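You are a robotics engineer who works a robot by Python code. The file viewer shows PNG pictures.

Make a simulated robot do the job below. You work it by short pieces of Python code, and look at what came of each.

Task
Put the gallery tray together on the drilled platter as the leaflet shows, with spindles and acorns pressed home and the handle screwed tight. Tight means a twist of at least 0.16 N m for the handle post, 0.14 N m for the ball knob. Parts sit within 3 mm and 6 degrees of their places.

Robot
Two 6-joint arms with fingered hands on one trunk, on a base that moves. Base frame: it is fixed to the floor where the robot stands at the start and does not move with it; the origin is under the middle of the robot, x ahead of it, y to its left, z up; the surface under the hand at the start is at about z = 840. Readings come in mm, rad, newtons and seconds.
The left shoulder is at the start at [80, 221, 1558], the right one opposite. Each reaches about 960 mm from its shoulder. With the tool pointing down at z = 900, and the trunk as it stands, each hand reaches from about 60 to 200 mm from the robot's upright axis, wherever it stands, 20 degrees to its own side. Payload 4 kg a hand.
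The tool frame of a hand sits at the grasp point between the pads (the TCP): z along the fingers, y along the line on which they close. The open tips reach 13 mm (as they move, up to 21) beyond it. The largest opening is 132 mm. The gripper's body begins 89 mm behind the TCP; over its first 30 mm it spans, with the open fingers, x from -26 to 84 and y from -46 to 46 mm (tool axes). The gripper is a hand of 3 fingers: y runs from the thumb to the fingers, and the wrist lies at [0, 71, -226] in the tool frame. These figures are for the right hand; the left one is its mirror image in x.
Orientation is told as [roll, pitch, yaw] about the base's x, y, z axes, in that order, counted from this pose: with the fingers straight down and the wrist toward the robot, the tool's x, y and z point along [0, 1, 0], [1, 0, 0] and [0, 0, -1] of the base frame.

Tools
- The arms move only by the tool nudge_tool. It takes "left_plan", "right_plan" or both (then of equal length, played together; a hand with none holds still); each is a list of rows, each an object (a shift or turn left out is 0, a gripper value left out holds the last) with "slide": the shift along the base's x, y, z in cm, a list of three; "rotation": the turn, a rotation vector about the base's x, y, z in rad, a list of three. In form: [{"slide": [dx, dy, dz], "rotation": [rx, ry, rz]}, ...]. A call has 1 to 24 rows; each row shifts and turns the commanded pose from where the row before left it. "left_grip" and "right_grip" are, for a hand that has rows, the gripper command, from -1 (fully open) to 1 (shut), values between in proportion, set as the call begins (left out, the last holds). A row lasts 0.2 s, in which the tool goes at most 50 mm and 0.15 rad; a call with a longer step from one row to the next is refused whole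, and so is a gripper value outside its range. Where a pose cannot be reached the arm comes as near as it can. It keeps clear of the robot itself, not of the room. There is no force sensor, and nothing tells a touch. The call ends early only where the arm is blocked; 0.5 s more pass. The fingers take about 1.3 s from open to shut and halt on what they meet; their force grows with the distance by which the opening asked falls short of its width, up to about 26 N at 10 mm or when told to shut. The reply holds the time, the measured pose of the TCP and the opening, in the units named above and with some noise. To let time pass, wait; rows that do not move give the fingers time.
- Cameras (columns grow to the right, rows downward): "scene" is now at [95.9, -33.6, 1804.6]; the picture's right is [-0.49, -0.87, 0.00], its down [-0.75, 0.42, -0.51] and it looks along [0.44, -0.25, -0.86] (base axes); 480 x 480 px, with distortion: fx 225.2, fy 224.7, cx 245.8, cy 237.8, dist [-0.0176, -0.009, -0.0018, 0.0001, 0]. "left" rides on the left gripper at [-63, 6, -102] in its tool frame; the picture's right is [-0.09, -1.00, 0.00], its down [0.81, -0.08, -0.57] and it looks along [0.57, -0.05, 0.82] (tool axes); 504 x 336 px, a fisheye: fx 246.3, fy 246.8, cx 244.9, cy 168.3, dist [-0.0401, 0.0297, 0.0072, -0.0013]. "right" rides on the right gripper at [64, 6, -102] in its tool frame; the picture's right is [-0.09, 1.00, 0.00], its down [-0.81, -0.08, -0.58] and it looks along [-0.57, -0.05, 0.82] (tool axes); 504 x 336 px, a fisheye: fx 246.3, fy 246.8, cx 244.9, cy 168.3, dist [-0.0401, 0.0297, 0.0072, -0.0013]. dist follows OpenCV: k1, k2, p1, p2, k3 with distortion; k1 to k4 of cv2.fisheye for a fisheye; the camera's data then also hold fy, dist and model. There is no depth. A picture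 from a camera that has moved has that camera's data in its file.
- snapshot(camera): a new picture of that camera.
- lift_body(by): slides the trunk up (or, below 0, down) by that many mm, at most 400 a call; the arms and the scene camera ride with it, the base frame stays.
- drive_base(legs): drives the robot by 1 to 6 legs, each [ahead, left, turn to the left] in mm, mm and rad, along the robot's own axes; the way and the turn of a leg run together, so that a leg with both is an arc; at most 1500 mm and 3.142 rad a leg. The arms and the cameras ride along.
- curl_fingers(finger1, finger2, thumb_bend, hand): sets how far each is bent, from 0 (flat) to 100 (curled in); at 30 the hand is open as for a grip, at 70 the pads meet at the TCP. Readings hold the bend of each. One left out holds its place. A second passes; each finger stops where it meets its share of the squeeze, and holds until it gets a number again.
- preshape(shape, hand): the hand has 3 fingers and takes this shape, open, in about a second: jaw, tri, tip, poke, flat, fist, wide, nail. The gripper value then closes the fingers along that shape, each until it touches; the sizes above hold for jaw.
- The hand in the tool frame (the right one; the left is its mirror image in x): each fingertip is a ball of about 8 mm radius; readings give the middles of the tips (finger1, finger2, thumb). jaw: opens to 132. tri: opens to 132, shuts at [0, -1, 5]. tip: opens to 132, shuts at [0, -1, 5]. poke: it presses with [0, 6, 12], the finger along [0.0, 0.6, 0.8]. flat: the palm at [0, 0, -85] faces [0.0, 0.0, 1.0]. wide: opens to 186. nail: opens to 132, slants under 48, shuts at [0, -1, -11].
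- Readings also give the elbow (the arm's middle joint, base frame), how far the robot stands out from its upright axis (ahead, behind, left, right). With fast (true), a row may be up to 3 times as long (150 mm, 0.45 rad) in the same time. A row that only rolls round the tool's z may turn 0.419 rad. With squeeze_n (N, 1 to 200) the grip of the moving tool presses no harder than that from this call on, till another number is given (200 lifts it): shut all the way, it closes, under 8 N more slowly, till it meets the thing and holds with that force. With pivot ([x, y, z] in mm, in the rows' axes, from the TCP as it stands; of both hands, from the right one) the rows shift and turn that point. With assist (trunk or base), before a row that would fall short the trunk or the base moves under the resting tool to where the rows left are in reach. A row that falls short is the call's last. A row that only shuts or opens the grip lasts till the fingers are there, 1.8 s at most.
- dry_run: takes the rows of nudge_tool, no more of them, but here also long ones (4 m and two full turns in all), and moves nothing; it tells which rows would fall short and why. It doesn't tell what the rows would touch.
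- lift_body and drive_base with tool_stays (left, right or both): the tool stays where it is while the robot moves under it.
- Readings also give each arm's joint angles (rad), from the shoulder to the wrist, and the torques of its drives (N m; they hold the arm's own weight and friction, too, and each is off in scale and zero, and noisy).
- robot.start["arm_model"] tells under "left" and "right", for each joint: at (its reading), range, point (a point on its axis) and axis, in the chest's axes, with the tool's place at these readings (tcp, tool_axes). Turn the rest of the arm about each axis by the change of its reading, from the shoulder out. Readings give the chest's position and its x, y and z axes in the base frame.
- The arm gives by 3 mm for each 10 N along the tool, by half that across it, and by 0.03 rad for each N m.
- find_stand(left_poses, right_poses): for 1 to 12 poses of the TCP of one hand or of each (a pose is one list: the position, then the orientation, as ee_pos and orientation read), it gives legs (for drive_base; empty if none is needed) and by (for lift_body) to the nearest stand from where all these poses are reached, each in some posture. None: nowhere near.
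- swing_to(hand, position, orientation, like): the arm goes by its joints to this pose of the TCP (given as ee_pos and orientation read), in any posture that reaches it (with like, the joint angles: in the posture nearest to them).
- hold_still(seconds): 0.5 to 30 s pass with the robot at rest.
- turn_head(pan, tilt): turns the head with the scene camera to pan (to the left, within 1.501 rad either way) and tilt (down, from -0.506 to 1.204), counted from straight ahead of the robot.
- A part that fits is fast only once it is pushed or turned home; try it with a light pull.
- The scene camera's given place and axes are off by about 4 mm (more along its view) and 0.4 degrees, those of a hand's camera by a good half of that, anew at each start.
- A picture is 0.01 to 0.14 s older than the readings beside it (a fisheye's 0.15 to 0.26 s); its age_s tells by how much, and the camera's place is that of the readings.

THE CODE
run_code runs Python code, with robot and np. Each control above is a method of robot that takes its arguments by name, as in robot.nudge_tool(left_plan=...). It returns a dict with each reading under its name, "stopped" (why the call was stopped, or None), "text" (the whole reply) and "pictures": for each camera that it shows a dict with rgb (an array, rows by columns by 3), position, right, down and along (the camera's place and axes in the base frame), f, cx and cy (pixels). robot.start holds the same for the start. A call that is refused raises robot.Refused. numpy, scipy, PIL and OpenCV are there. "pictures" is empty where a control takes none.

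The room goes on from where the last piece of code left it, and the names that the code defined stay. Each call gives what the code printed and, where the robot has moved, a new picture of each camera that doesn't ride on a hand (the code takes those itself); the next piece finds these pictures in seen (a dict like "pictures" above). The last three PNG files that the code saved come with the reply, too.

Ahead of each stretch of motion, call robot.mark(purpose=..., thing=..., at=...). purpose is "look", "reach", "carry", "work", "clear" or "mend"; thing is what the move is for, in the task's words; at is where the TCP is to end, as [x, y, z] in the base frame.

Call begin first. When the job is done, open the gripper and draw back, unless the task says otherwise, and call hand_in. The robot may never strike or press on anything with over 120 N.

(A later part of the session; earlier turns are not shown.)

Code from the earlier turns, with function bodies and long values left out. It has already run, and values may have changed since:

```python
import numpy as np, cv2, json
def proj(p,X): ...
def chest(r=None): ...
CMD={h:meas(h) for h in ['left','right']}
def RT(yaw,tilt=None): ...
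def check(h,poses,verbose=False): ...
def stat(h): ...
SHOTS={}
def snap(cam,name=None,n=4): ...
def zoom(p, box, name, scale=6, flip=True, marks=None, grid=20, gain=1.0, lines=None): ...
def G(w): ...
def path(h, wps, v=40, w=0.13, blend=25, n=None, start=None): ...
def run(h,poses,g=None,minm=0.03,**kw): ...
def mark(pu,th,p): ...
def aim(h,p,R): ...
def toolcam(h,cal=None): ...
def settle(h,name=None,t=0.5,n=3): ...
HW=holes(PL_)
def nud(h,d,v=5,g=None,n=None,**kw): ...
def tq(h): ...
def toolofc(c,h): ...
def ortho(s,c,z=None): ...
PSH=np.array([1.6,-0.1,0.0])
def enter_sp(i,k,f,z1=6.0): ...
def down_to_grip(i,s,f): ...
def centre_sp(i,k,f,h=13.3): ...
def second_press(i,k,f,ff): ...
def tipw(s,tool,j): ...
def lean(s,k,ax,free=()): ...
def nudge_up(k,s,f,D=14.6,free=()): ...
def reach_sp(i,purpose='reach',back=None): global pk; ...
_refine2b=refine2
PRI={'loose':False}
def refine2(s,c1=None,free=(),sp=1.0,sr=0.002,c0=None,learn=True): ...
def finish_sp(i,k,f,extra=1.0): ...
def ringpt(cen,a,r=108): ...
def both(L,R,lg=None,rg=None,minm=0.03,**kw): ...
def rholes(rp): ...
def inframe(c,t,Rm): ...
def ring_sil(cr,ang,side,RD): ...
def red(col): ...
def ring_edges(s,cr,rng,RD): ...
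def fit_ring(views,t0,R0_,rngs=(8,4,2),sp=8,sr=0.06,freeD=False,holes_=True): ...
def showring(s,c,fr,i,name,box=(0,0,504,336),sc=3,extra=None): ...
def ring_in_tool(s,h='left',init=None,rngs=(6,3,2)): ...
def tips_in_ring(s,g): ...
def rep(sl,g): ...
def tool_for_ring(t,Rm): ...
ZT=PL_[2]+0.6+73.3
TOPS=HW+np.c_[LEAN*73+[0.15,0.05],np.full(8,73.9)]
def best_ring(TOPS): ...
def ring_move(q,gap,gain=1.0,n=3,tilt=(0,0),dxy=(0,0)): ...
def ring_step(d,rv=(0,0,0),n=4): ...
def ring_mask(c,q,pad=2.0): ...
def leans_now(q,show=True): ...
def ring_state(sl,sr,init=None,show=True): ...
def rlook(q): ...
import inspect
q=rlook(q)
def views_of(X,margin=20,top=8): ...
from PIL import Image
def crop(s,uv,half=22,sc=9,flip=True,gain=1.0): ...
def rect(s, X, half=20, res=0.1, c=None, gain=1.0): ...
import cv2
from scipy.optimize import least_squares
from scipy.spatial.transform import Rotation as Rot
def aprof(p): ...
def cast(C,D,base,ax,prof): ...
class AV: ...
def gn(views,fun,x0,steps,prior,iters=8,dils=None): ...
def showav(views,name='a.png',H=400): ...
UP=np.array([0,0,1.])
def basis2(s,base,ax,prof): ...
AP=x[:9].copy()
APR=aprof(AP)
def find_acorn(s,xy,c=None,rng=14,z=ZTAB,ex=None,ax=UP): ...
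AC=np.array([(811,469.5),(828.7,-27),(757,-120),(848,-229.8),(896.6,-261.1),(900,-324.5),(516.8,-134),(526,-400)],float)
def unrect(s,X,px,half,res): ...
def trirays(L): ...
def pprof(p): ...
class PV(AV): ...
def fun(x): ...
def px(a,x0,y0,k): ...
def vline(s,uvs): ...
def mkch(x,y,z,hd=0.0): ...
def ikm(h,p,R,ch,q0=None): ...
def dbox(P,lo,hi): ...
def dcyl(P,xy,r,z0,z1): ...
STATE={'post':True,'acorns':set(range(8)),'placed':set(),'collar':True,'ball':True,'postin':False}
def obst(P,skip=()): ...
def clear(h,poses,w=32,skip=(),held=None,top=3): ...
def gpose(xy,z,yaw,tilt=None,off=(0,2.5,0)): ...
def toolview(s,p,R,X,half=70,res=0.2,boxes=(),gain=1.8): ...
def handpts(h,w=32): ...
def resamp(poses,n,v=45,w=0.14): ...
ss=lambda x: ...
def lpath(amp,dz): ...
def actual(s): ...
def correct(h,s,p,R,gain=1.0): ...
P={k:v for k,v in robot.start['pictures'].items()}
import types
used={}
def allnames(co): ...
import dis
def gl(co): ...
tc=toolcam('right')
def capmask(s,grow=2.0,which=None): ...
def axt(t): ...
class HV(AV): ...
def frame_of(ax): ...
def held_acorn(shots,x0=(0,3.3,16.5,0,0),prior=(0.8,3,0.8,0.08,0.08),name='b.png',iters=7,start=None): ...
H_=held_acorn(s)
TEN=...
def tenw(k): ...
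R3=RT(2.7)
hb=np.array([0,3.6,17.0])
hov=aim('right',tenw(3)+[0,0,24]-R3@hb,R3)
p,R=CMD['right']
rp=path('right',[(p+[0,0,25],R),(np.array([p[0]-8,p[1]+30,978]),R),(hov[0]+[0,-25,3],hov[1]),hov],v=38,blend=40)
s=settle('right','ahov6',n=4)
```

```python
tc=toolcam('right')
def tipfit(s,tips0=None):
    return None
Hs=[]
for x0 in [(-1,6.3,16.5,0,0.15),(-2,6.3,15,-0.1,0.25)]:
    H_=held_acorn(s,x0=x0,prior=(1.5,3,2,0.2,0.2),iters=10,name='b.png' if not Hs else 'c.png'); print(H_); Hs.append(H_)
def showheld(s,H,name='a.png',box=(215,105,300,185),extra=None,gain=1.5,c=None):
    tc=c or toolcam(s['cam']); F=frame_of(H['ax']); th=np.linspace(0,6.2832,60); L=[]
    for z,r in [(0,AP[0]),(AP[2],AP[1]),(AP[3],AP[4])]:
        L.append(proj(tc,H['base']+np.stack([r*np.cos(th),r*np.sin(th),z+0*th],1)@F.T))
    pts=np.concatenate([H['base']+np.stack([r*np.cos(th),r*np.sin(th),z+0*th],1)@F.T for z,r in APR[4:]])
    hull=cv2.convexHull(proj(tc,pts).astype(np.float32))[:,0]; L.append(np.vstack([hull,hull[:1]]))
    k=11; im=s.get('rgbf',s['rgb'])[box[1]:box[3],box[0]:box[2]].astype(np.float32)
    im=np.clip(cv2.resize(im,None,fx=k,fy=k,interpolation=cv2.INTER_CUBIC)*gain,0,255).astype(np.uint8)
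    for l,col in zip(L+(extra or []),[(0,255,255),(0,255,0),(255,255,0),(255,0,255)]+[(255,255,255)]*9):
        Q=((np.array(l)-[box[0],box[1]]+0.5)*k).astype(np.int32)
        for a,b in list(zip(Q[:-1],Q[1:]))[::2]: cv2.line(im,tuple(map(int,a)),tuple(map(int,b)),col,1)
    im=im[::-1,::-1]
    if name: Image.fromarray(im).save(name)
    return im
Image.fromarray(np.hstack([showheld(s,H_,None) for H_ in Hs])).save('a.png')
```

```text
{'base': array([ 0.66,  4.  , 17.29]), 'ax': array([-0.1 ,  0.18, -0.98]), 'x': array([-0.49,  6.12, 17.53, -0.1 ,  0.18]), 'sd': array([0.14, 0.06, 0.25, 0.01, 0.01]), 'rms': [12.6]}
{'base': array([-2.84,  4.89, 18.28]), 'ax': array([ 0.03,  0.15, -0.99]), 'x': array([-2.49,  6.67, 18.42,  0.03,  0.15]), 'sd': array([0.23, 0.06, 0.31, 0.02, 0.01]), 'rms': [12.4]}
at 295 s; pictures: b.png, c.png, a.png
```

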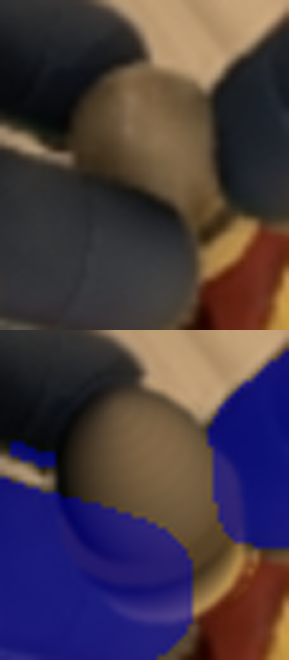

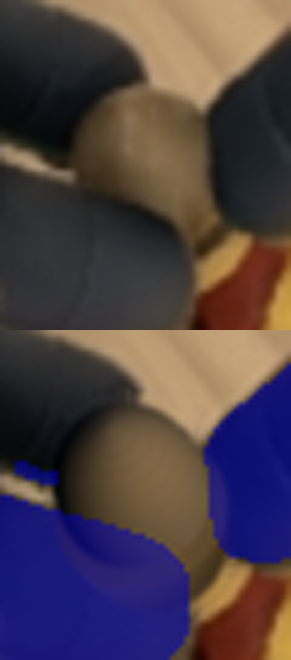

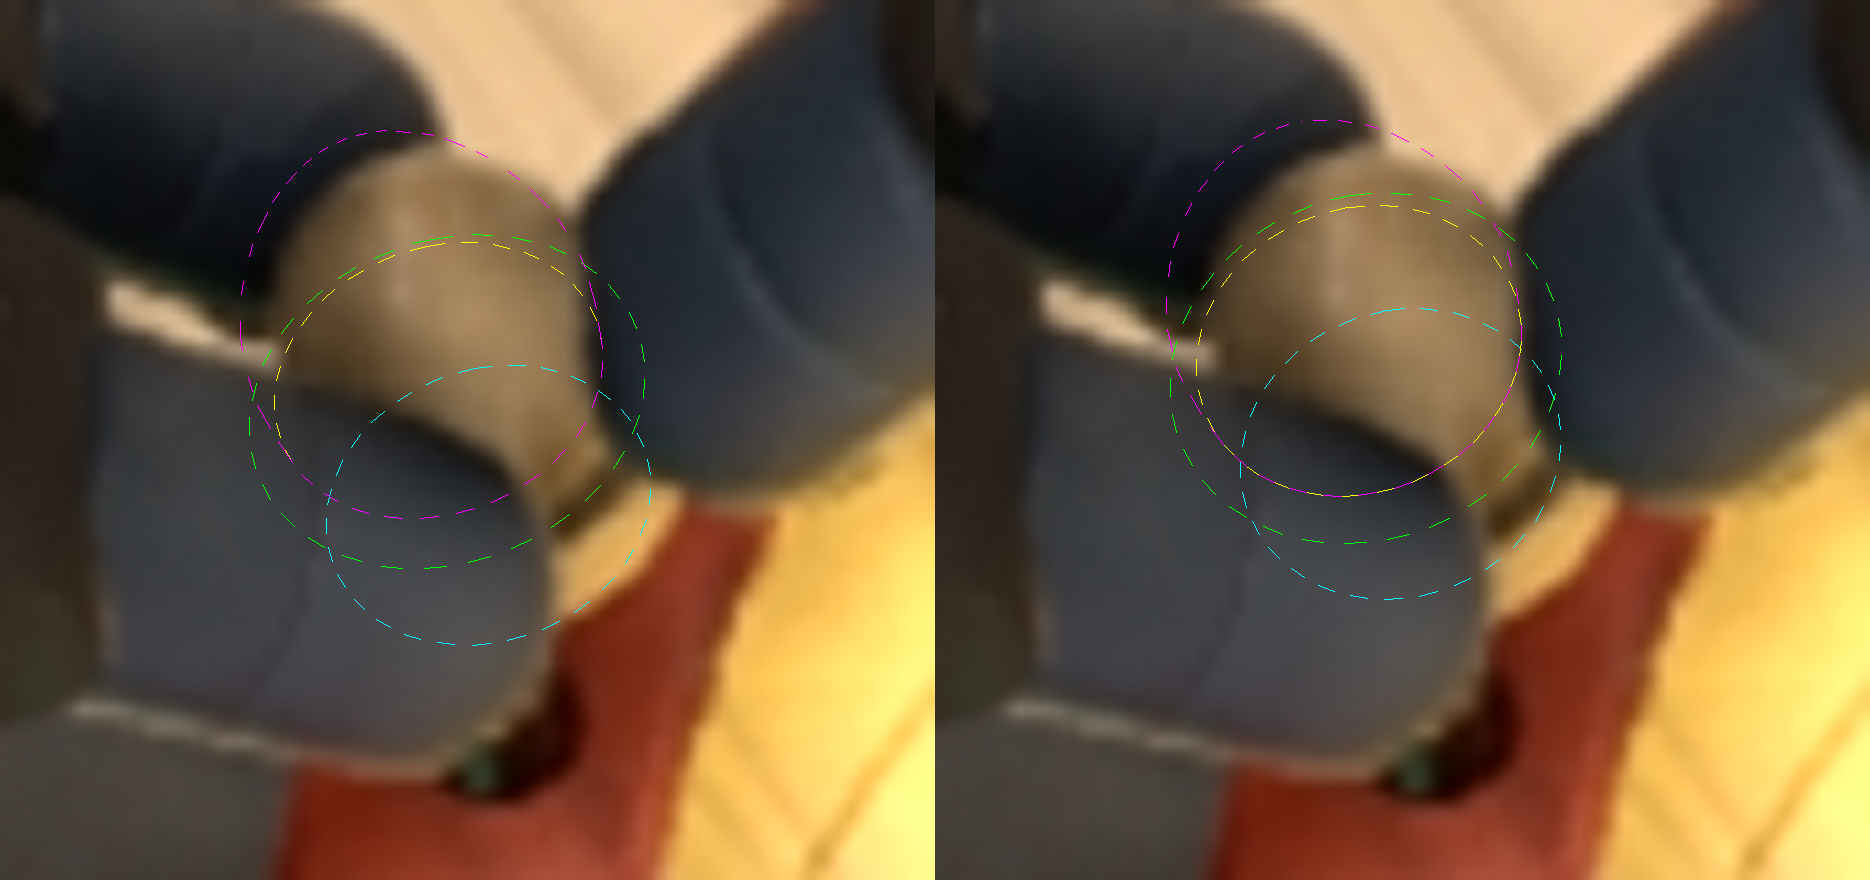

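```python
def acurves(c,base,ax,ap=None):
    ap=AP if ap is None else ap; pr=aprof(ap)
    F=frame_of(ax); th=np.linspace(0,6.2832,90); cir=lambda z,r: base+np.stack([r*np.cos(th),r*np.sin(th),z+0*th],1)@F.T
    hull=cv2.convexHull(proj(c,np.concatenate([cir(z,r) for z,r in pr[4:]])).astype(np.float32))[:,0]
    return dict(base=proj(c,cir(0,ap[0])),rim=proj(c,cir(ap[2],ap[1])),groove=proj(c,cir(ap[3],ap[4])),egg=hull)
def sdist(poly,pts):
    poly=np.array(poly,float); a=poly; b=np.roll(poly,-1,0); e=b-a; L=(e**2).sum(1)+1e-12
    d=pts[:,None]-a[None]; t=np.clip((d*e).sum(2)/L,0,1); D=np.linalg.norm(d-t[...,None]*e,axis=2).min(1)
    ins=np.array([cv2.pointPolygonTest(poly.astype(np.float32),(float(u),float(v)),False) for u,v in pts])
    return D*np.where(ins>0,-1,1)
def hpose(x):
    ax=axt(x[3:5]); return np.array([x[0],x[1],x[2]-12])-ax*12,ax
def edgefit(c,E,x0,prior,sig=0.4):
    def r(x):
        cv=acurves(c,*hpose(x)); return np.concatenate([sdist(cv[k],E[k])/sig for k in E]+[(x-x0)/np.array(prior)])
    o=least_squares(r,np.array(x0,float),loss='soft_l1',diff_step=None,x_scale=[1,1,1,0.05,0.05],jac=lambda x:np.array([(r(x+d)-r(x-d))/(2*d.max()) for d in np.diag([0.1,0.1,0.1,0.005,0.005])]).T)
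    b_,a_=hpose(o.x); return dict(base=b_,ax=a_,x=o.x,sd=np.sqrt(np.diag(np.linalg.inv(o.jac.T@o.jac))),res=np.round(o.fun[:-5]*sig,1))
U=lambda L:np.array([[299.5-a/11,184.5-b/11] for a,b in L])
E=dict(egg=U([(272,335),(278,290),(300,235),(340,185),(390,158),(440,150),(490,160),(535,183),(568,215)]),rim=U([(555,548),(590,522),(618,490)]),base=U([(565,622),(605,595),(640,565),(665,525),(682,490)]))
Hs=[edgefit(tc,E,np.array([-1,6.3,18,0,0.15]),pri) for pri in [(1.5,3,1.5,0.3,0.3),(5,5,10,0.5,0.5)]]
for H_ in Hs: print(H_)
Image.fromarray(np.hstack([showheld(s,H_,None) for H_ in Hs])).save('a.png')
Image.fromarray(np.hstack([showheld(SHOTS[n],dict(base=np.array(b_),ax=axt([0,0])),None) for n,b_ in [('aat6',(1.3,1.7,16.0)),('agrip6',(0.5,3.6,17.0))]])).save('b.png')
```

```text
{'base': array([-1.59,  2.29, 19.72]), 'ax': array([-0.01,  0.21, -0.98]), 'x': array([-1.65,  4.76, 19.98, -0.01,  0.21]), 'sd': array([0.55, 0.11, 0.89, 0.03, 0.02]), 'res': array([ 0.2, -0. , -0.3, -0.3, -0.2,  0.1,  0.2,  0.1, -0.3,  0.1, -0.2, -0.6,  0.3, -0.2, -0.1, -0.1,  0.4])}
{'base': array([-1.83,  2.25, 20.32]), 'ax': array([-0.02,  0.21, -0.98]), 'x': array([-2.02,  4.75, 20.59, -0.02,  0.21]), 'sd': array([0.6 , 0.11, 0.97, 0.03, 0.02]), 'res': array([ 0.3,  0. , -0.2, -0.3, -0.1,  0.1,  0.2,  0.2, -0.2,  0.2, -0.1, -0.5,  0.3, -0.2, -0.1, -0.1,  0.5])}
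at 295 s; pictures: a.png, b.png
```

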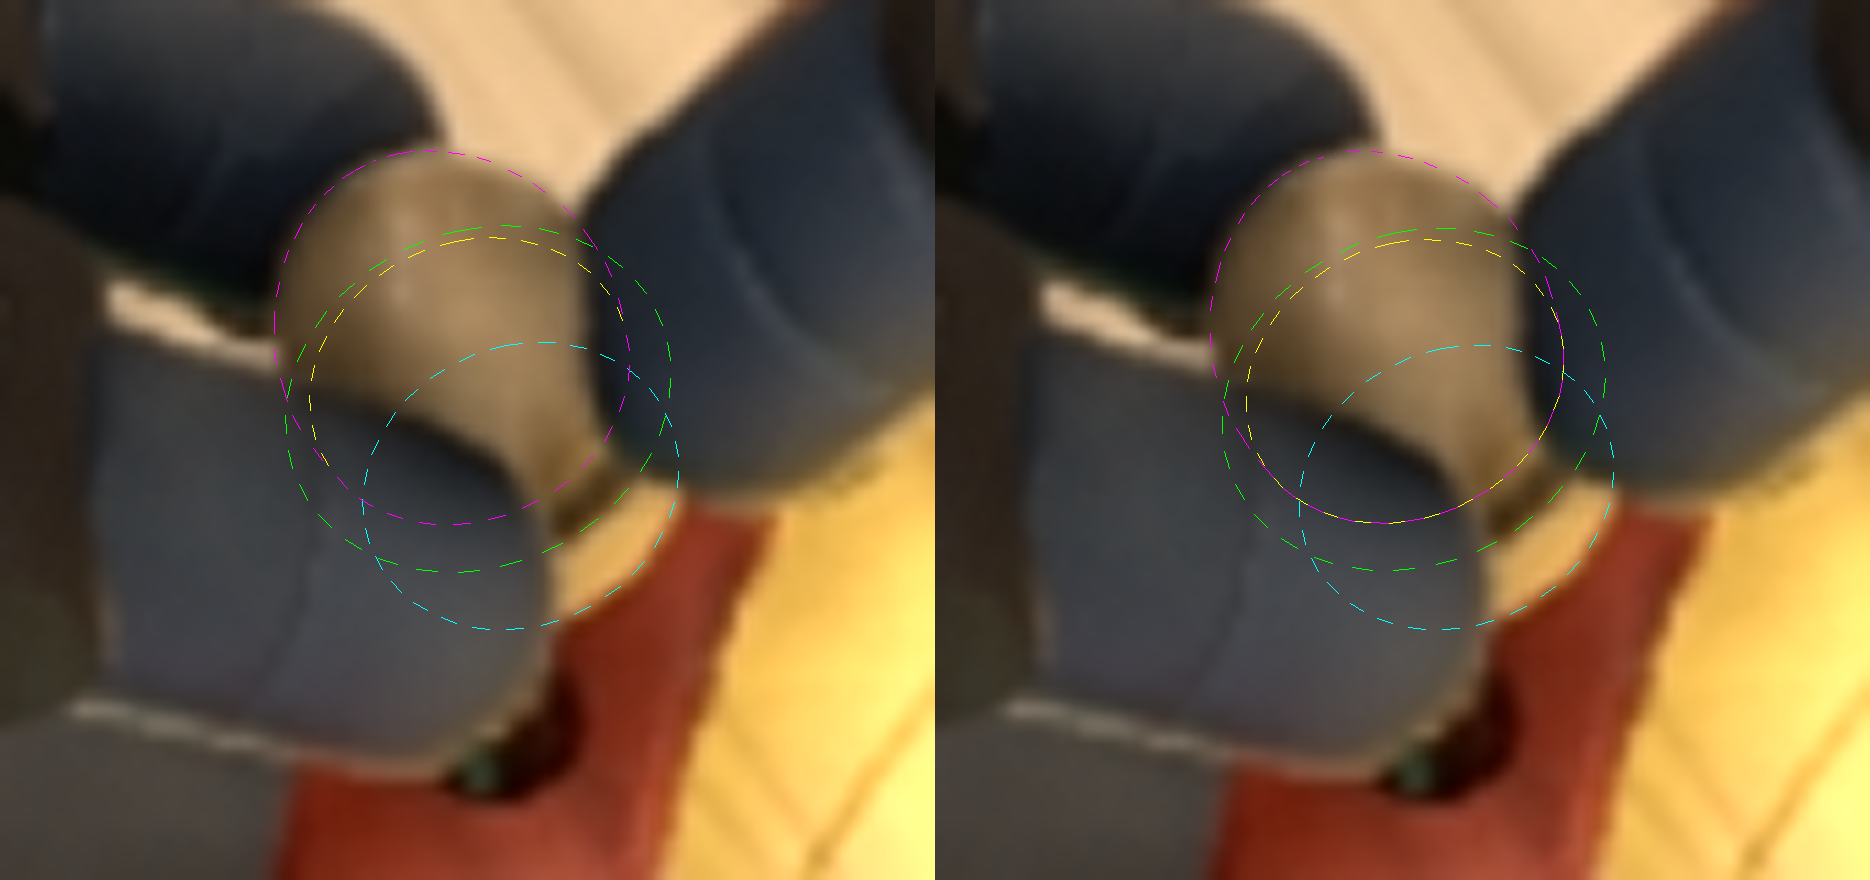

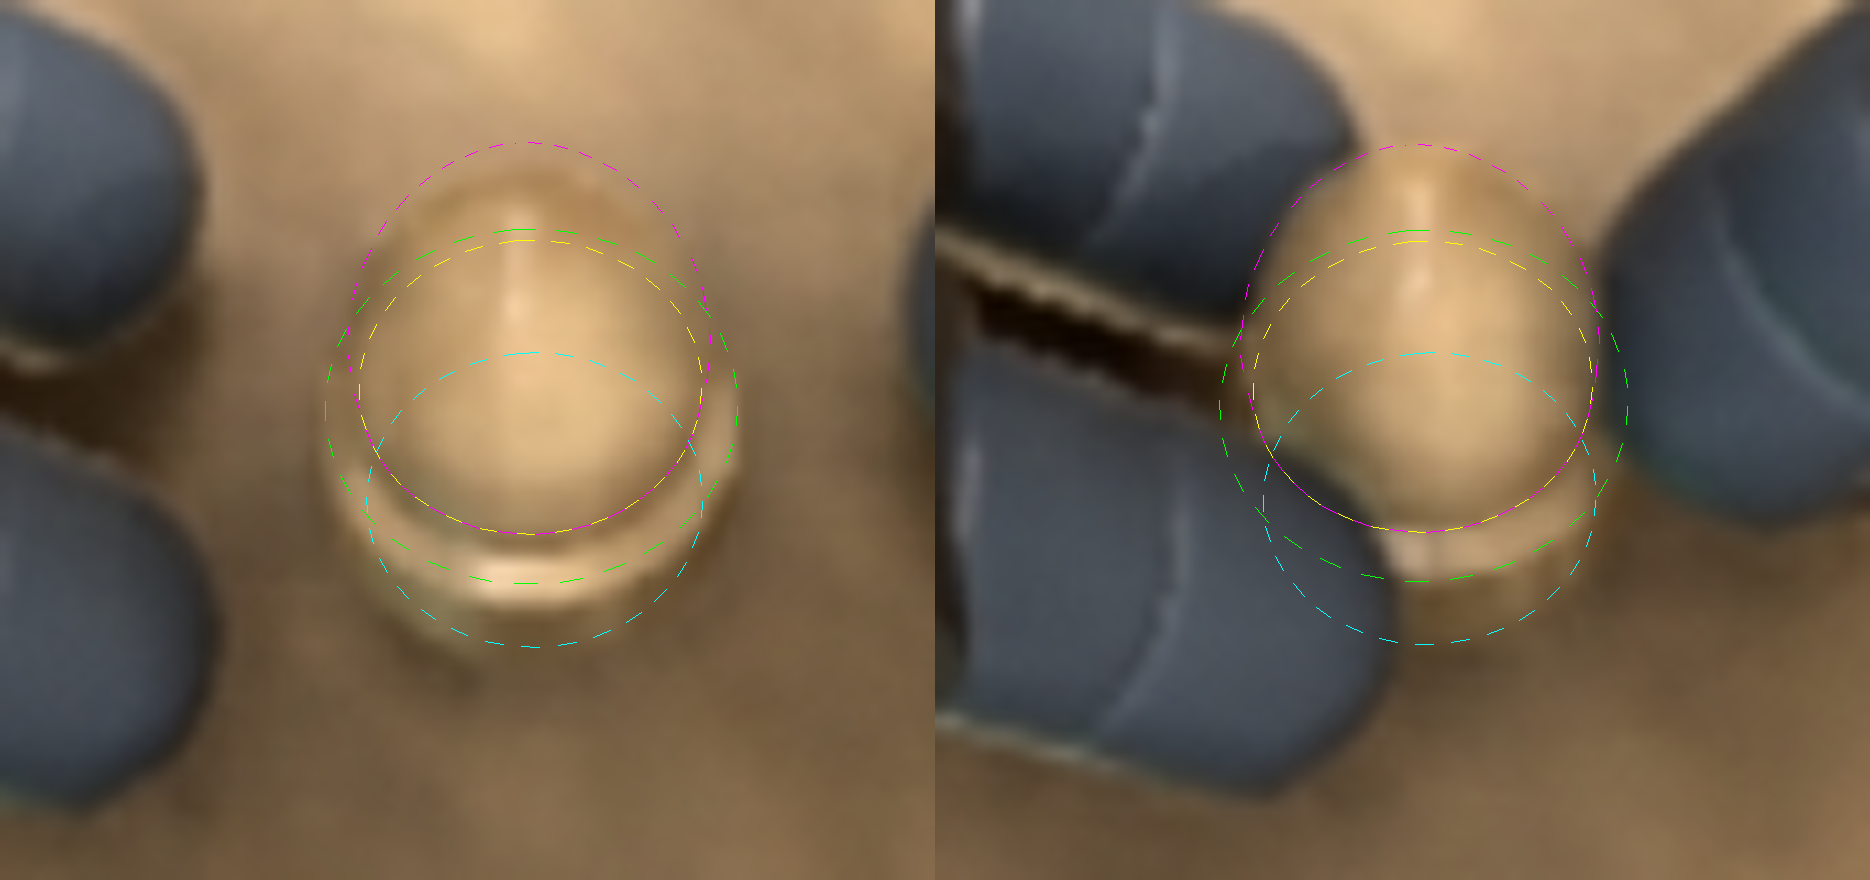

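```python
H6=Hs[0]
def cam_plat(s,learn=False):
    out=refine2(s,learn=learn); c=out[0] if isinstance(out,tuple) else out
    return c,out
c,out=cam_plat(s); print(type(out), out[1] if isinstance(out,tuple) else c.get('info'))
print(toolofc(c,'right'),s['tool'][0],PSH)
fr=fit_ring([(s,c)],q['t'],q['R']) if False else None
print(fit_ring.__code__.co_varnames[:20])
def circ(c,X,r,n=40):
    th=np.linspace(0,6.2832,n); return proj(c,np.array(X)+np.stack([r*np.cos(th),r*np.sin(th),0*th],1))
ZR=925.8
def showten(s,c,k,T=None,half=16,kk=16,gain=2.0):
    T=TEN[k] if T is None else T
    uv=proj(c,np.array([T-[0,0,4]]))[0]; u0,v0=int(uv[0])-half,int(uv[1])-half
    im=np.pad(s.get('rgbf',s['rgb']).astype(np.float32),((40,40),(40,40),(0,0)))[v0+40:v0+40+2*half,u0+40:u0+40+2*half]
    im=np.clip(255*(np.maximum(cv2.resize(im,None,fx=kk,fy=kk,interpolation=cv2.INTER_CUBIC),0)/255)**(1/gain*1.3),0,255).astype(np.uint8)
    for l,col in [(circ(c,np.r_[TEN[k][:2],ZR],4.6),(0,255,0)),(circ(c,T-[0,0,1],3.35),(0,255,255)),(circ(c,T,2.4),(255,255,0))]:
        Q=((l-[u0,v0]+0.5)*kk).astype(np.int32)
        for a,b in list(zip(Q[:-1],Q[1:]))[::2]: cv2.line(im,tuple(map(int,a)),tuple(map(int,b)),col,1)
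    return im[::-1,::-1]
Image.fromarray(np.hstack([showten(s,c,k) for k in (3,1,0)])).save('a.png')
```

```text
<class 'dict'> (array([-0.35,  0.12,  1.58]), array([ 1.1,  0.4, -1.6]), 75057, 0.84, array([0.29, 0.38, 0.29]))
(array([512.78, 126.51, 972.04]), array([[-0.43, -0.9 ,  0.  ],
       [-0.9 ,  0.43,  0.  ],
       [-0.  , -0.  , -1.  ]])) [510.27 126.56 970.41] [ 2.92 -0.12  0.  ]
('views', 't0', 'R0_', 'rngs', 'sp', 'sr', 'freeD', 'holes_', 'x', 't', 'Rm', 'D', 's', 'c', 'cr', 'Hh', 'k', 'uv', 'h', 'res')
at 295 s; pictures: a.png
```

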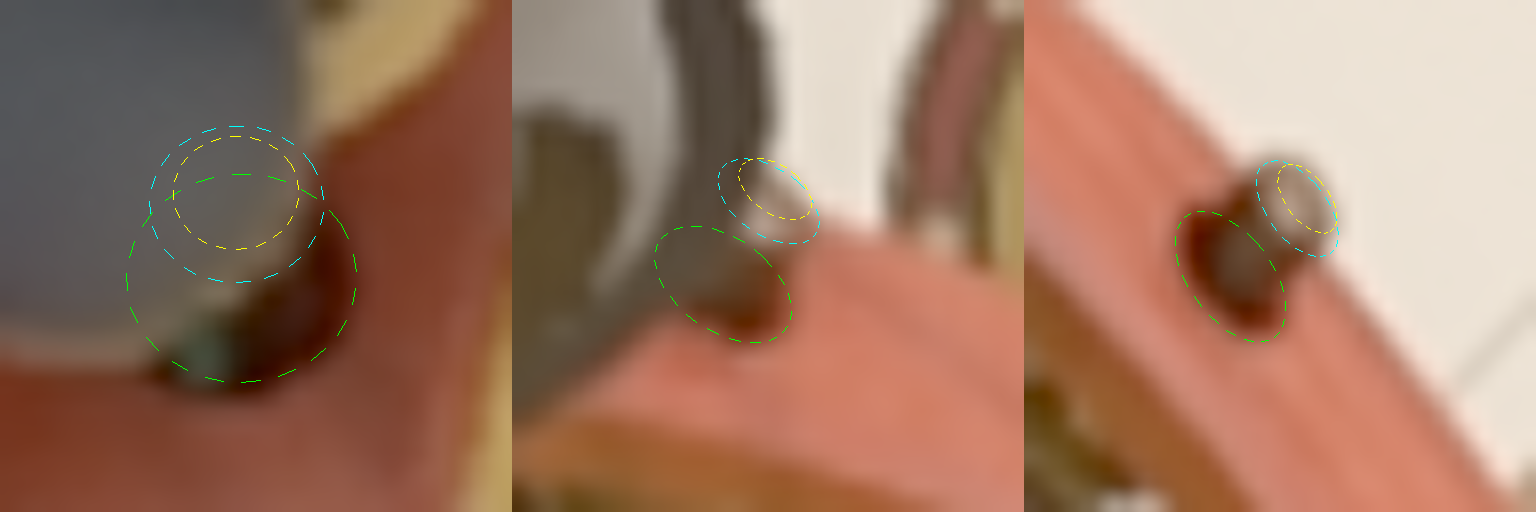

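```python
sA=SHOTS['apre6']; cA=refine2(sA,learn=False); print(cA['info'])
for nm,vw in [('hov',[(s,c)]),('side',[(sA,cA)]),('all',[(s,c),(sA,cA),(q['sr'],q['cr']),(q['sl'],q['cl'])])]:
    try:
        fr=fit_ring(vw,q['t'],q['R'],rngs=(3,2),holes_=False,freeD=(nm=='all'))
        print(nm,np.round(fr['t'],2),np.round(Rot.from_matrix(fr['R']).as_rotvec()*1000,1),np.round(fr['D'],2),fr['n'],round(fr['med'],2))
    except Exception as e: print(nm,e)
Image.fromarray(np.vstack([np.hstack([showten(sA,cA,k) for k in (6,4)]+[showten(q['sl'],q['cl'],2,half=32,kk=8)]),np.hstack([showten(q['sr'],q['cr'],k) for k in (3,5,6)])])).save('a.png')
zoom(sA,(235,235,290,336),'b.png',scale=10,gain=2.0,lines=[circ(cA,np.r_[HW[6][:2]+[0.6,0.6],z],r) for z,r in ((915.9,7.3),(910.8,7.2),(860,7.3),(933.7,2.4))])
```

```text
(array([-1.02, -0.83, -1.08]), array([-1. ,  0.8,  0.1]), 29454, 0.63, array([0.5 , 0.62, 0.6 ]))
hov [584.95  52.46 925.41] [-5.7 -5.5 -5.5] [ 96.9 119.1   7.8   1.6] 105 0.2
side [586.08  53.24 925.8 ] [  5.9  -2.1 -26.2] [ 96.9 119.1   7.8   1.6] 36 0.19
all [585.47  51.99 925.86] [ -4.7  -0.5 -39.2] [ 97.51 119.     8.84   1.73] 393 0.21
at 295 s; pictures: a.png, b.png
```

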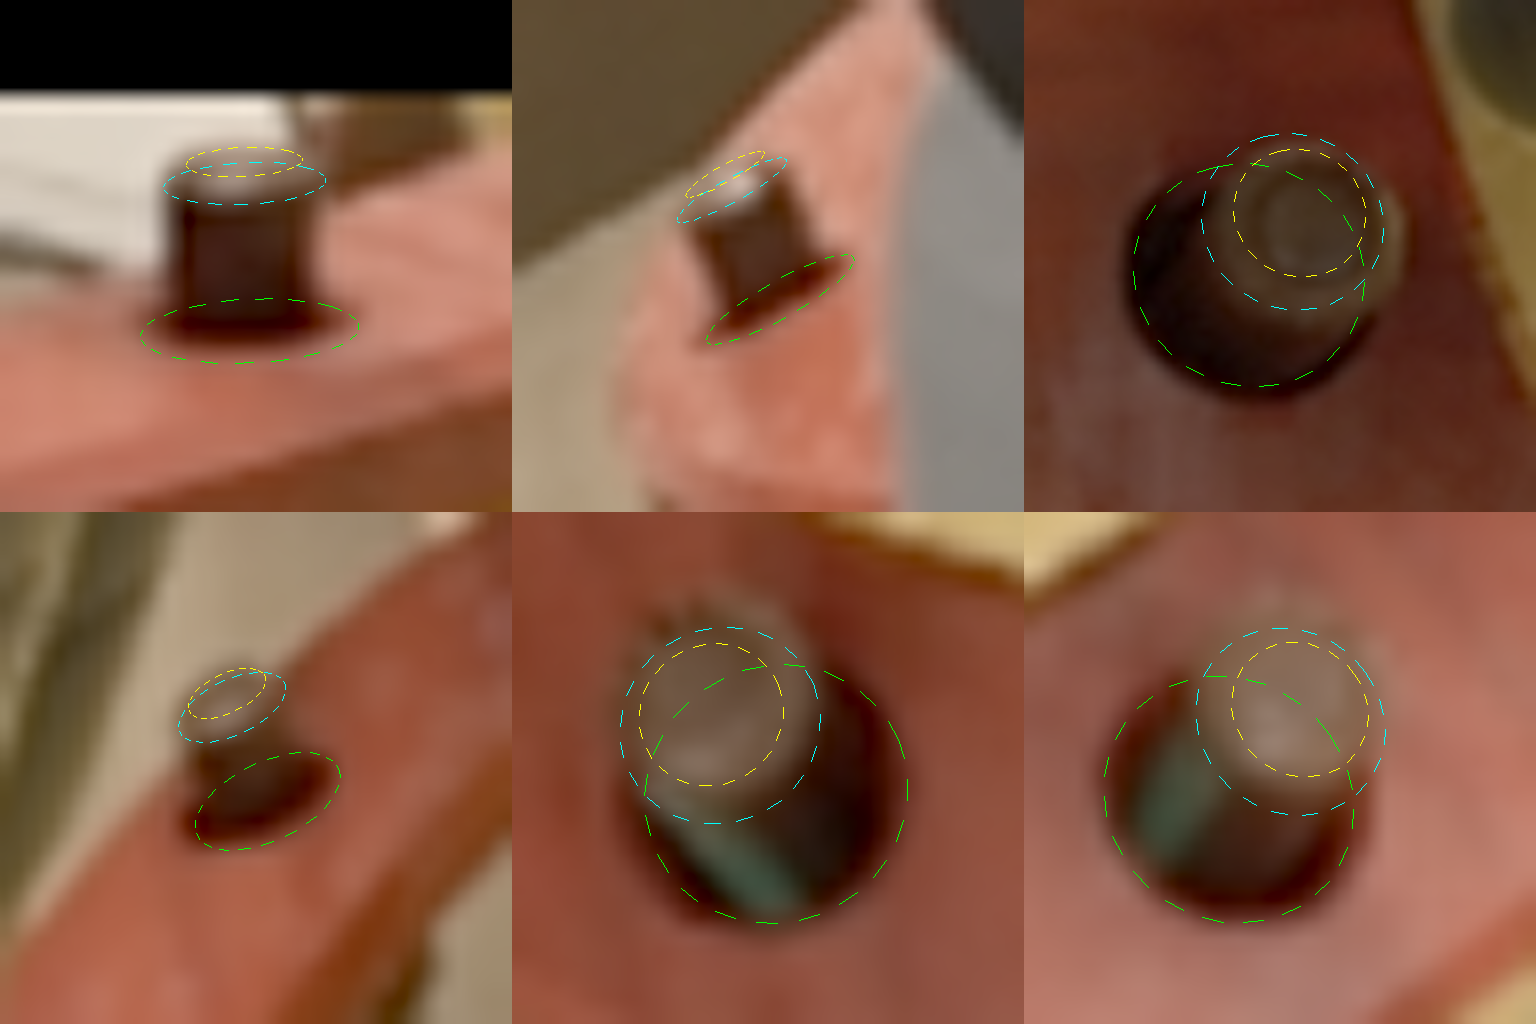

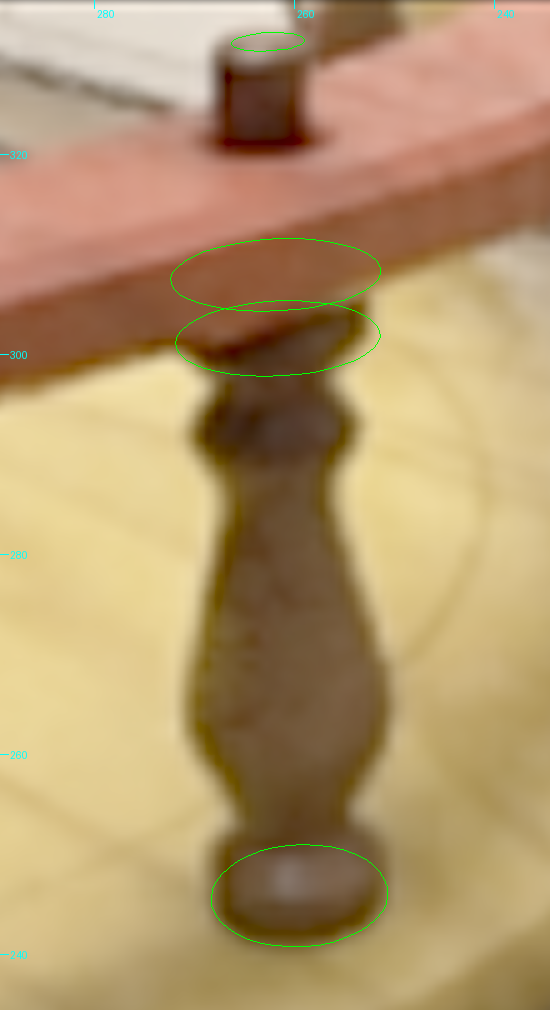

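```python
def upright(R,ax):
    a=R@ax; v=np.cross(a,UP); n=np.linalg.norm(v)
    return Rot.from_rotvec(v/(n+1e-12)*np.arcsin(min(n,1))).as_matrix()@R
def to_target(h,c,H,T,gain=1.0,rot=True):
    pa,Ra=toolofc(c,h); pc,Rc=CMD[h]
    Rd=upright(Ra,H['ax']) if rot else Ra
    foot=pa+Ra@H['base']; e=np.array(T)-foot; e[:2]*=gain
    pd=foot+e-Rd@H['base']
    return pc+(pd-pa),(Rd@Ra.T)@Rc
def foot_of(h,c,H):
    pa,Ra=toolofc(c,h); return pa+Ra@H['base'],Ra@H['ax']
TEN[3,:2]+=[-0.5,-0.2]
tg=to_target('right',c,H6,TEN[3]+[0,0,3.2])
rp=path('right',[tg],v=8,w=0.06); print(len(rp),check('right',rp)[0],clear('right',rp,w=10,top=3))
mark('carry','acorn',tg[0])
run('right',rp)
s=settle('right','acen6',n=3); stat('right'); print(s['tips'])
c=refine2(s,learn=False); print(c['info'])
f_,a_=foot_of('right',c,H6); print('foot-tenon',f_-TEN[3],a_)
showheld(s,H6,extra=[circ(c,np.r_[TEN[3][:2],ZR],4.6),circ(c,TEN[3],2.4)])
```

```text
5 0.403 [('t3', 14.3, 4), ('ring', 17.0, 4), ('t2', 58.0, 4)]
right t 297.1 pos [511.99 124.93 957.7 ] err [-0.04  0.23  0.41] [0. 2. 0.] w 9.5 q [-0.6   0.05  0.    1.82 -0.42 -1.61 -2.15] chest 1501.0
[[ 11.7   9.1   3.9]
 [-11.4  11.8   4.5]
 [ -0.1  -9.4   1.6]]
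(array([ 0.05,  0.56, -0.45]), array([ 0.6,  1. , -0.6]), 75252, 0.86, array([0.26, 0.32, 0.21]))
foot-tenon [ 0.07 -0.37  3.78] [ 0. -0.  1.]
at 297 s; pictures: scene, a.png
```

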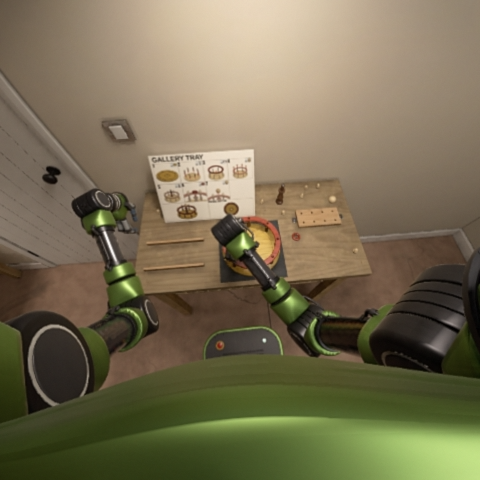

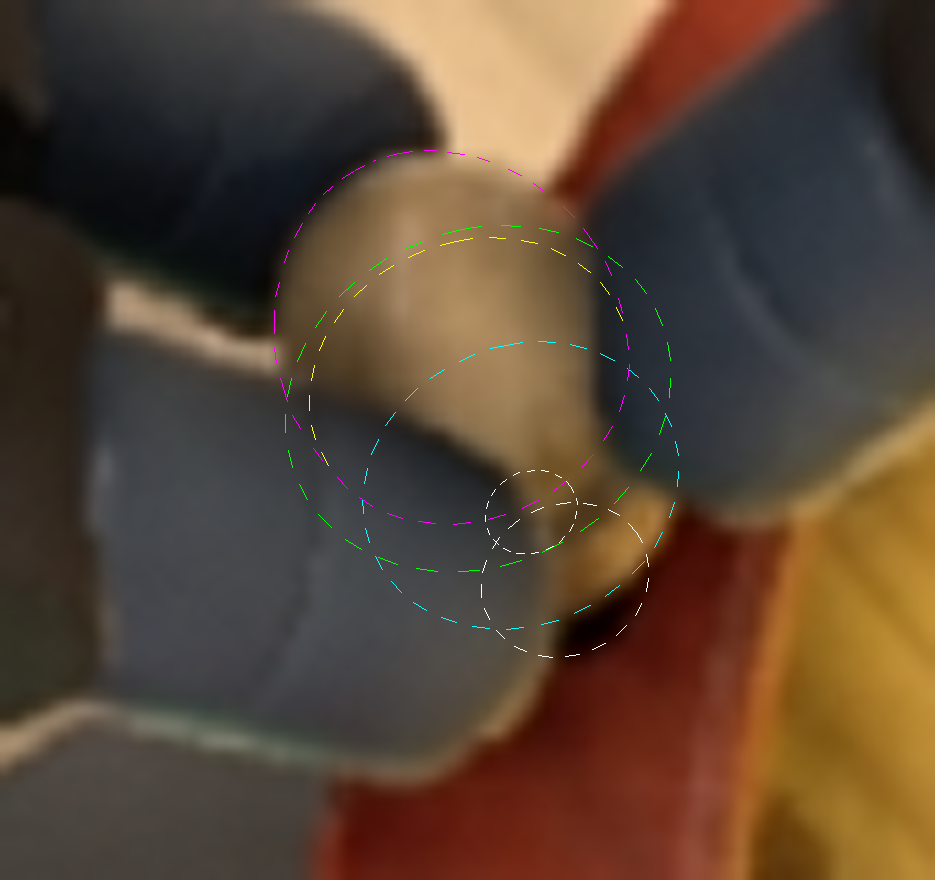

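```python
def status(h,k,H,name,show='a.png',n=3):
    s=settle(h,name,n=n); c=refine2(s,learn=False); f_,a_=foot_of(h,c,H)
    print(name,'foot-tenon',np.round(f_-TEN[k],2),'ax',np.round(a_[:2],3),'err',np.round(s['tp']-CMD[h][0],1),'tq',np.round(s['tq'],1),'w',s['w'],'tips',np.round(s['tips'],1).tolist(),np.round(c['info'][0],1),np.round(c['info'][1],1))
    im=showheld(s,H,name=show,extra=[circ(c,np.r_[TEN[k][:2],ZR],4.6)])
    return s,c,im
print(s['tq'])
mark('work','acorn',CMD['right'][0]+[0,0.3,-9])
nud('right',[0,0.25,-9],v=3)
s,c,im=status('right',3,H6,'ain6')
```

```text
[-1.39  9.6   6.75 -0.37  0.25  0.05]
ain6 foot-tenon [-0.68  0.03 -5.82] ax [0. 0.] err [-0.8 -0.9 -0.1] tq [-0.6 10.   7.5 -0.4  0.2 -0.2] w 9.5 tips [[11.7, 9.1, 3.9], [-11.4, 11.8, 4.5], [-0.1, -9.4, 1.6]] [-0.3 -0.6 -1. ] [-0.4  1.3 -0. ]
at 299 s; pictures: scene, a.png
```

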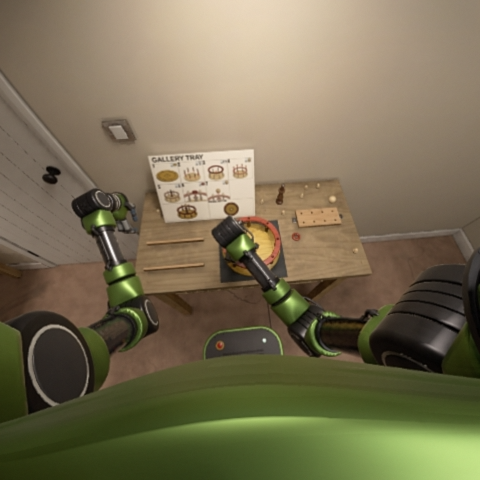

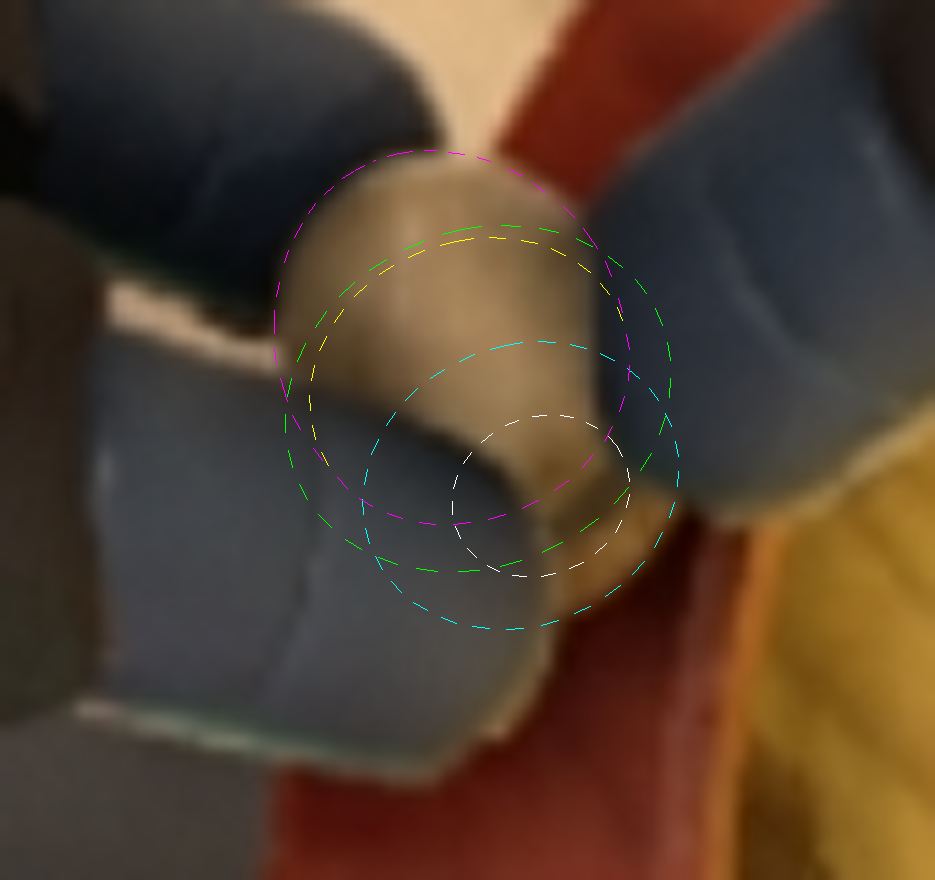

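```python
def inward(h):
    cp,cR=chest(); sh=cp+cR@np.array([74,-221 if h=='right' else 221,0]); d=(sh-CMD[h][0])*[1,1,0]; return d/np.linalg.norm(d)
N6=CMD['right'][0].copy()
mark('work','acorn',N6+[0,0,-2])
nud('right',inward('right')*1.3+[0.3,0,-8],v=3)
s,c,im=status('right',3,H6,'apa6')
```

```text
apa6 foot-tenon [-0.41 -0.27 -9.04] ax [-0.  0.] err [0.8 0.7 3.7] tq [-0.9  4.4  3.7 -0.4 -0.  -0.1] w 9.5 tips [[11.7, 9.1, 3.9], [-11.4, 11.8, 4.5], [-0.1, -9.4, 1.6]] [ 0.  -0.4 -0.4] [ 0.2  0.7 -0.3]
at 300 s; pictures: scene, a.png
```

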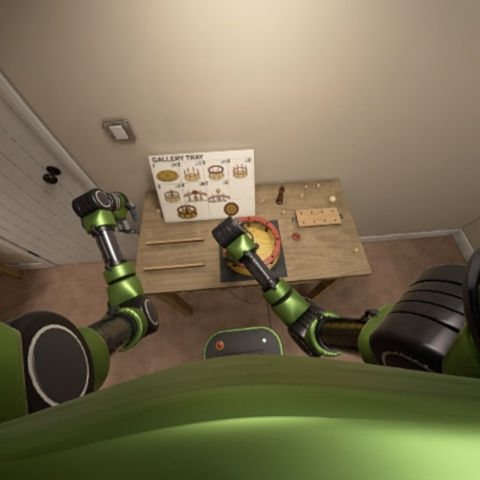

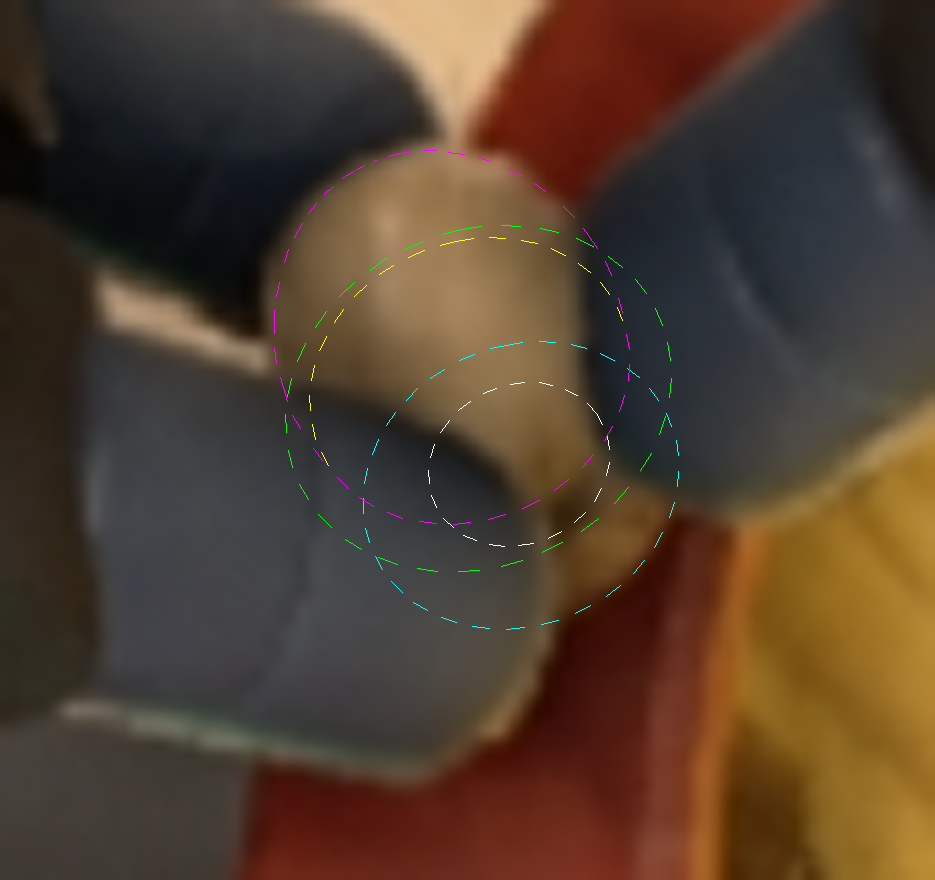

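```python
nud('right',inward('right')*1.8+[0,0,-6.5],v=2.5)
s,c,im=status('right',3,H6,'apb6')
```

```text
apb6 foot-tenon [ -0.59  -1.12 -10.71] ax [-0. -0.] err [ 2.7 -0.9  9.4] tq [-1.2  0.9 -0.4  0.1 -0.1  0. ] w 12.4 tips [[12.4, 10.8, 3.0], [-12.4, 13.0, 3.9], [-0.4, -6.6, -0.7]] [-1.1 -1.2 -1.5] [-0.6  2.  -0.3]
at 302 s; pictures: scene, a.png
```

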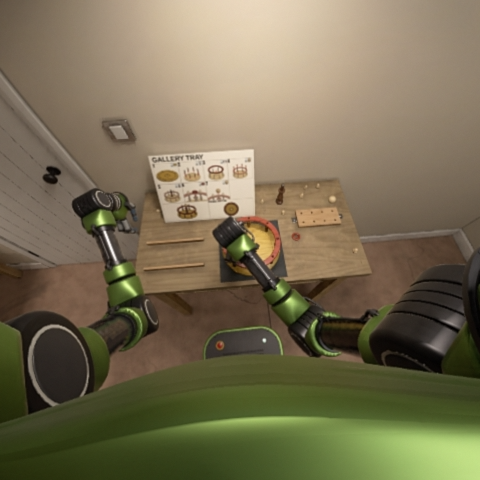

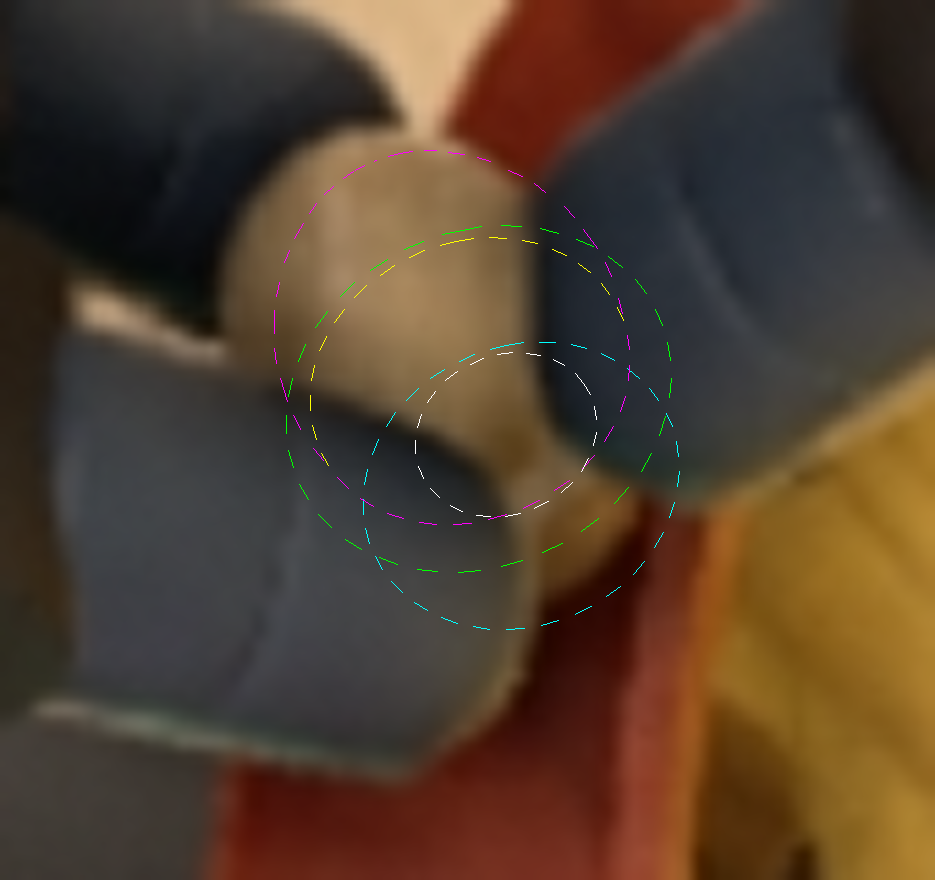

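```python
PRI['loose']=True
tgt=N6+[0.3,-0.3,-0.2]
mark('work','acorn',tgt)
nud('right',tgt-CMD['right'][0],v=4)
s,c,im=status('right',3,H6,'apull6')
PRI['loose']=False
```

```text
apull6 foot-tenon [-0.78 -1.07 -9.49] ax [-0.    0.01] err [-0.8 -0.6 -2.8] tq [-2.  11.6  8.5  0.   0.3  0.1] w 11.5 tips [[12.1, 8.4, 4.1], [-12.4, 13.0, 3.9], [-0.4, -6.6, -0.7]] [-1.7  0.5 -1.6] [-7.8 -1.2  3.8]
at 304 s; pictures: scene, a.png
```

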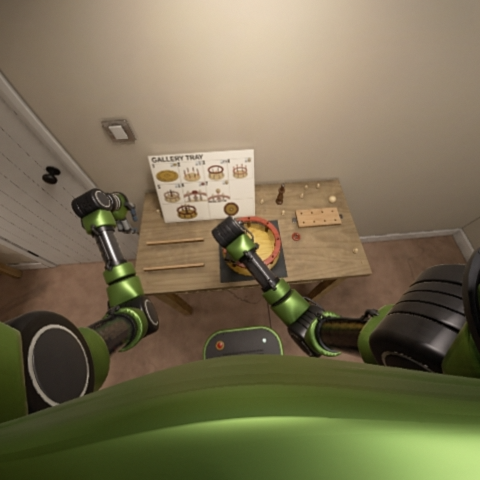

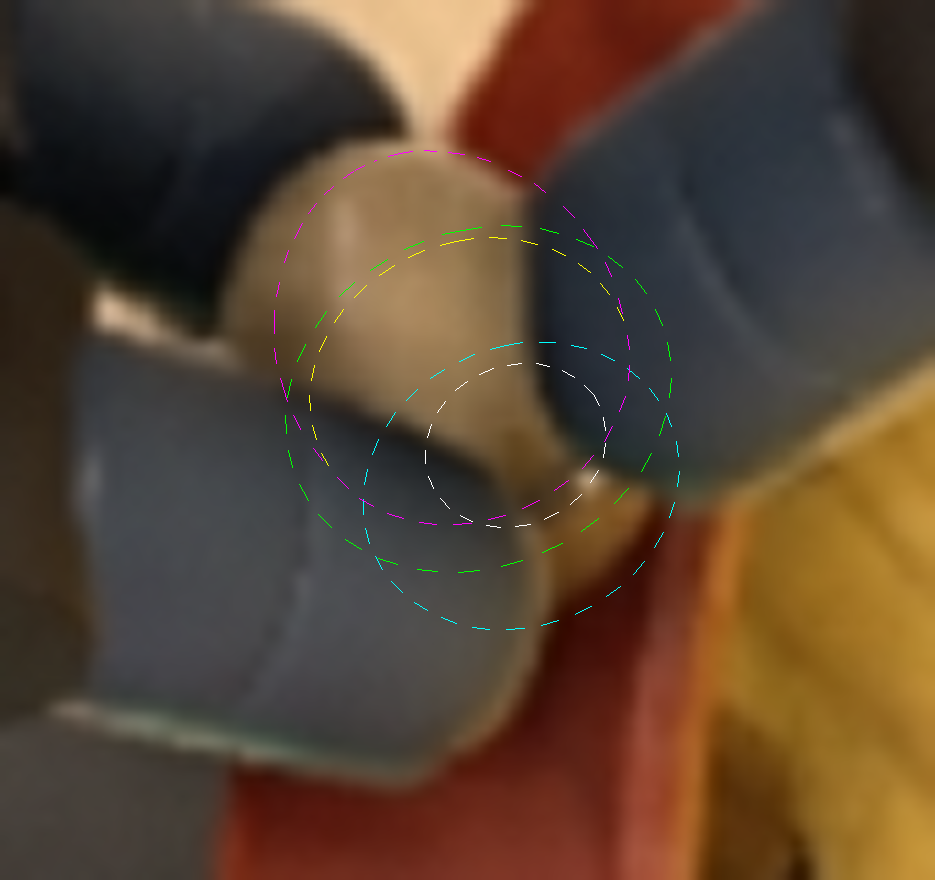

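```python
def leave_to(h,wps,g,k=None,drop=2.0,v=42,skip=(),w=31,rise=32,blend=45,hold=2):
    p,R=CMD[h]; p1=p-[0,0,drop]
    first=[(p1,R)]*hold
    rest=path(h,[(p1+[0,0,rise],R)]+wps,v=v,blend=blend,start=(p1,R))
    return first+rest
STATE['placed'].add(3)
pre=aim('right',*gpose(AC[7],884,1.9,off=(0.4,2.2,0)))
p,R=CMD['right']
rp=leave_to('right',[(np.array([p[0],p[1]-40,990]),RT(2.6)),(np.r_[pre[0][:2]+[0,45],960],pre[1]),pre],G(31),rise=30,blend=20,v=45)
print(len(rp),check('right',rp)[0],clear('right',rp[2:],w=31,top=4))
for p_,R_ in rp[:8]: print(np.round(p_,1))
```

```text
19 0.359 [('t3', 3.3, 0), ('A7', 15.3, 16), ('ring', 17.1, 0), ('t5', 34.2, 6)]
[512.3 124.6 946.1]
[512.3 124.6 946.1]
[512.3 124.6 954.7]
[512.3 119.5 976.1]
[512.3  99.6 984.8]
[513.   68.5 988.8]
[514.6  25.6 986. ]
[516.2 -17.3 983. ]
at 304 s; pictures: none, as the robot has not moved
```

```python
mark('clear','acorn',rp[3][0]); mark('reach','acorn',pre[0])
run('right',rp,g=G(31))
s=settle('right','apre7'); stat('right')
b,v,sc_=find_acorn(s,AC[7],rng=14); print(b,sc_,v.rms); showav([v],'b.png',H=300)
zoom(s,(0,0,504,336),'a.png',scale=3)
zoom(snap('scene'),(210,200,300,290),'c.png',scale=8,flip=False,gain=1.2)
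```

```text
right t 308.7 pos [ 528.74 -399.97  885.5 ] err [-0.24 -1.8  -1.42] [1. 0. 7.] w 30.1 q [ 0.62  0.08  0.    1.55 -0.44 -1.08 -2.41] chest 1501.6
[ 531.34 -401.67  839.5 ] 0.8647208 5.354025937104618
at 309 s; pictures: scene, b.png, a.png, c.png
```

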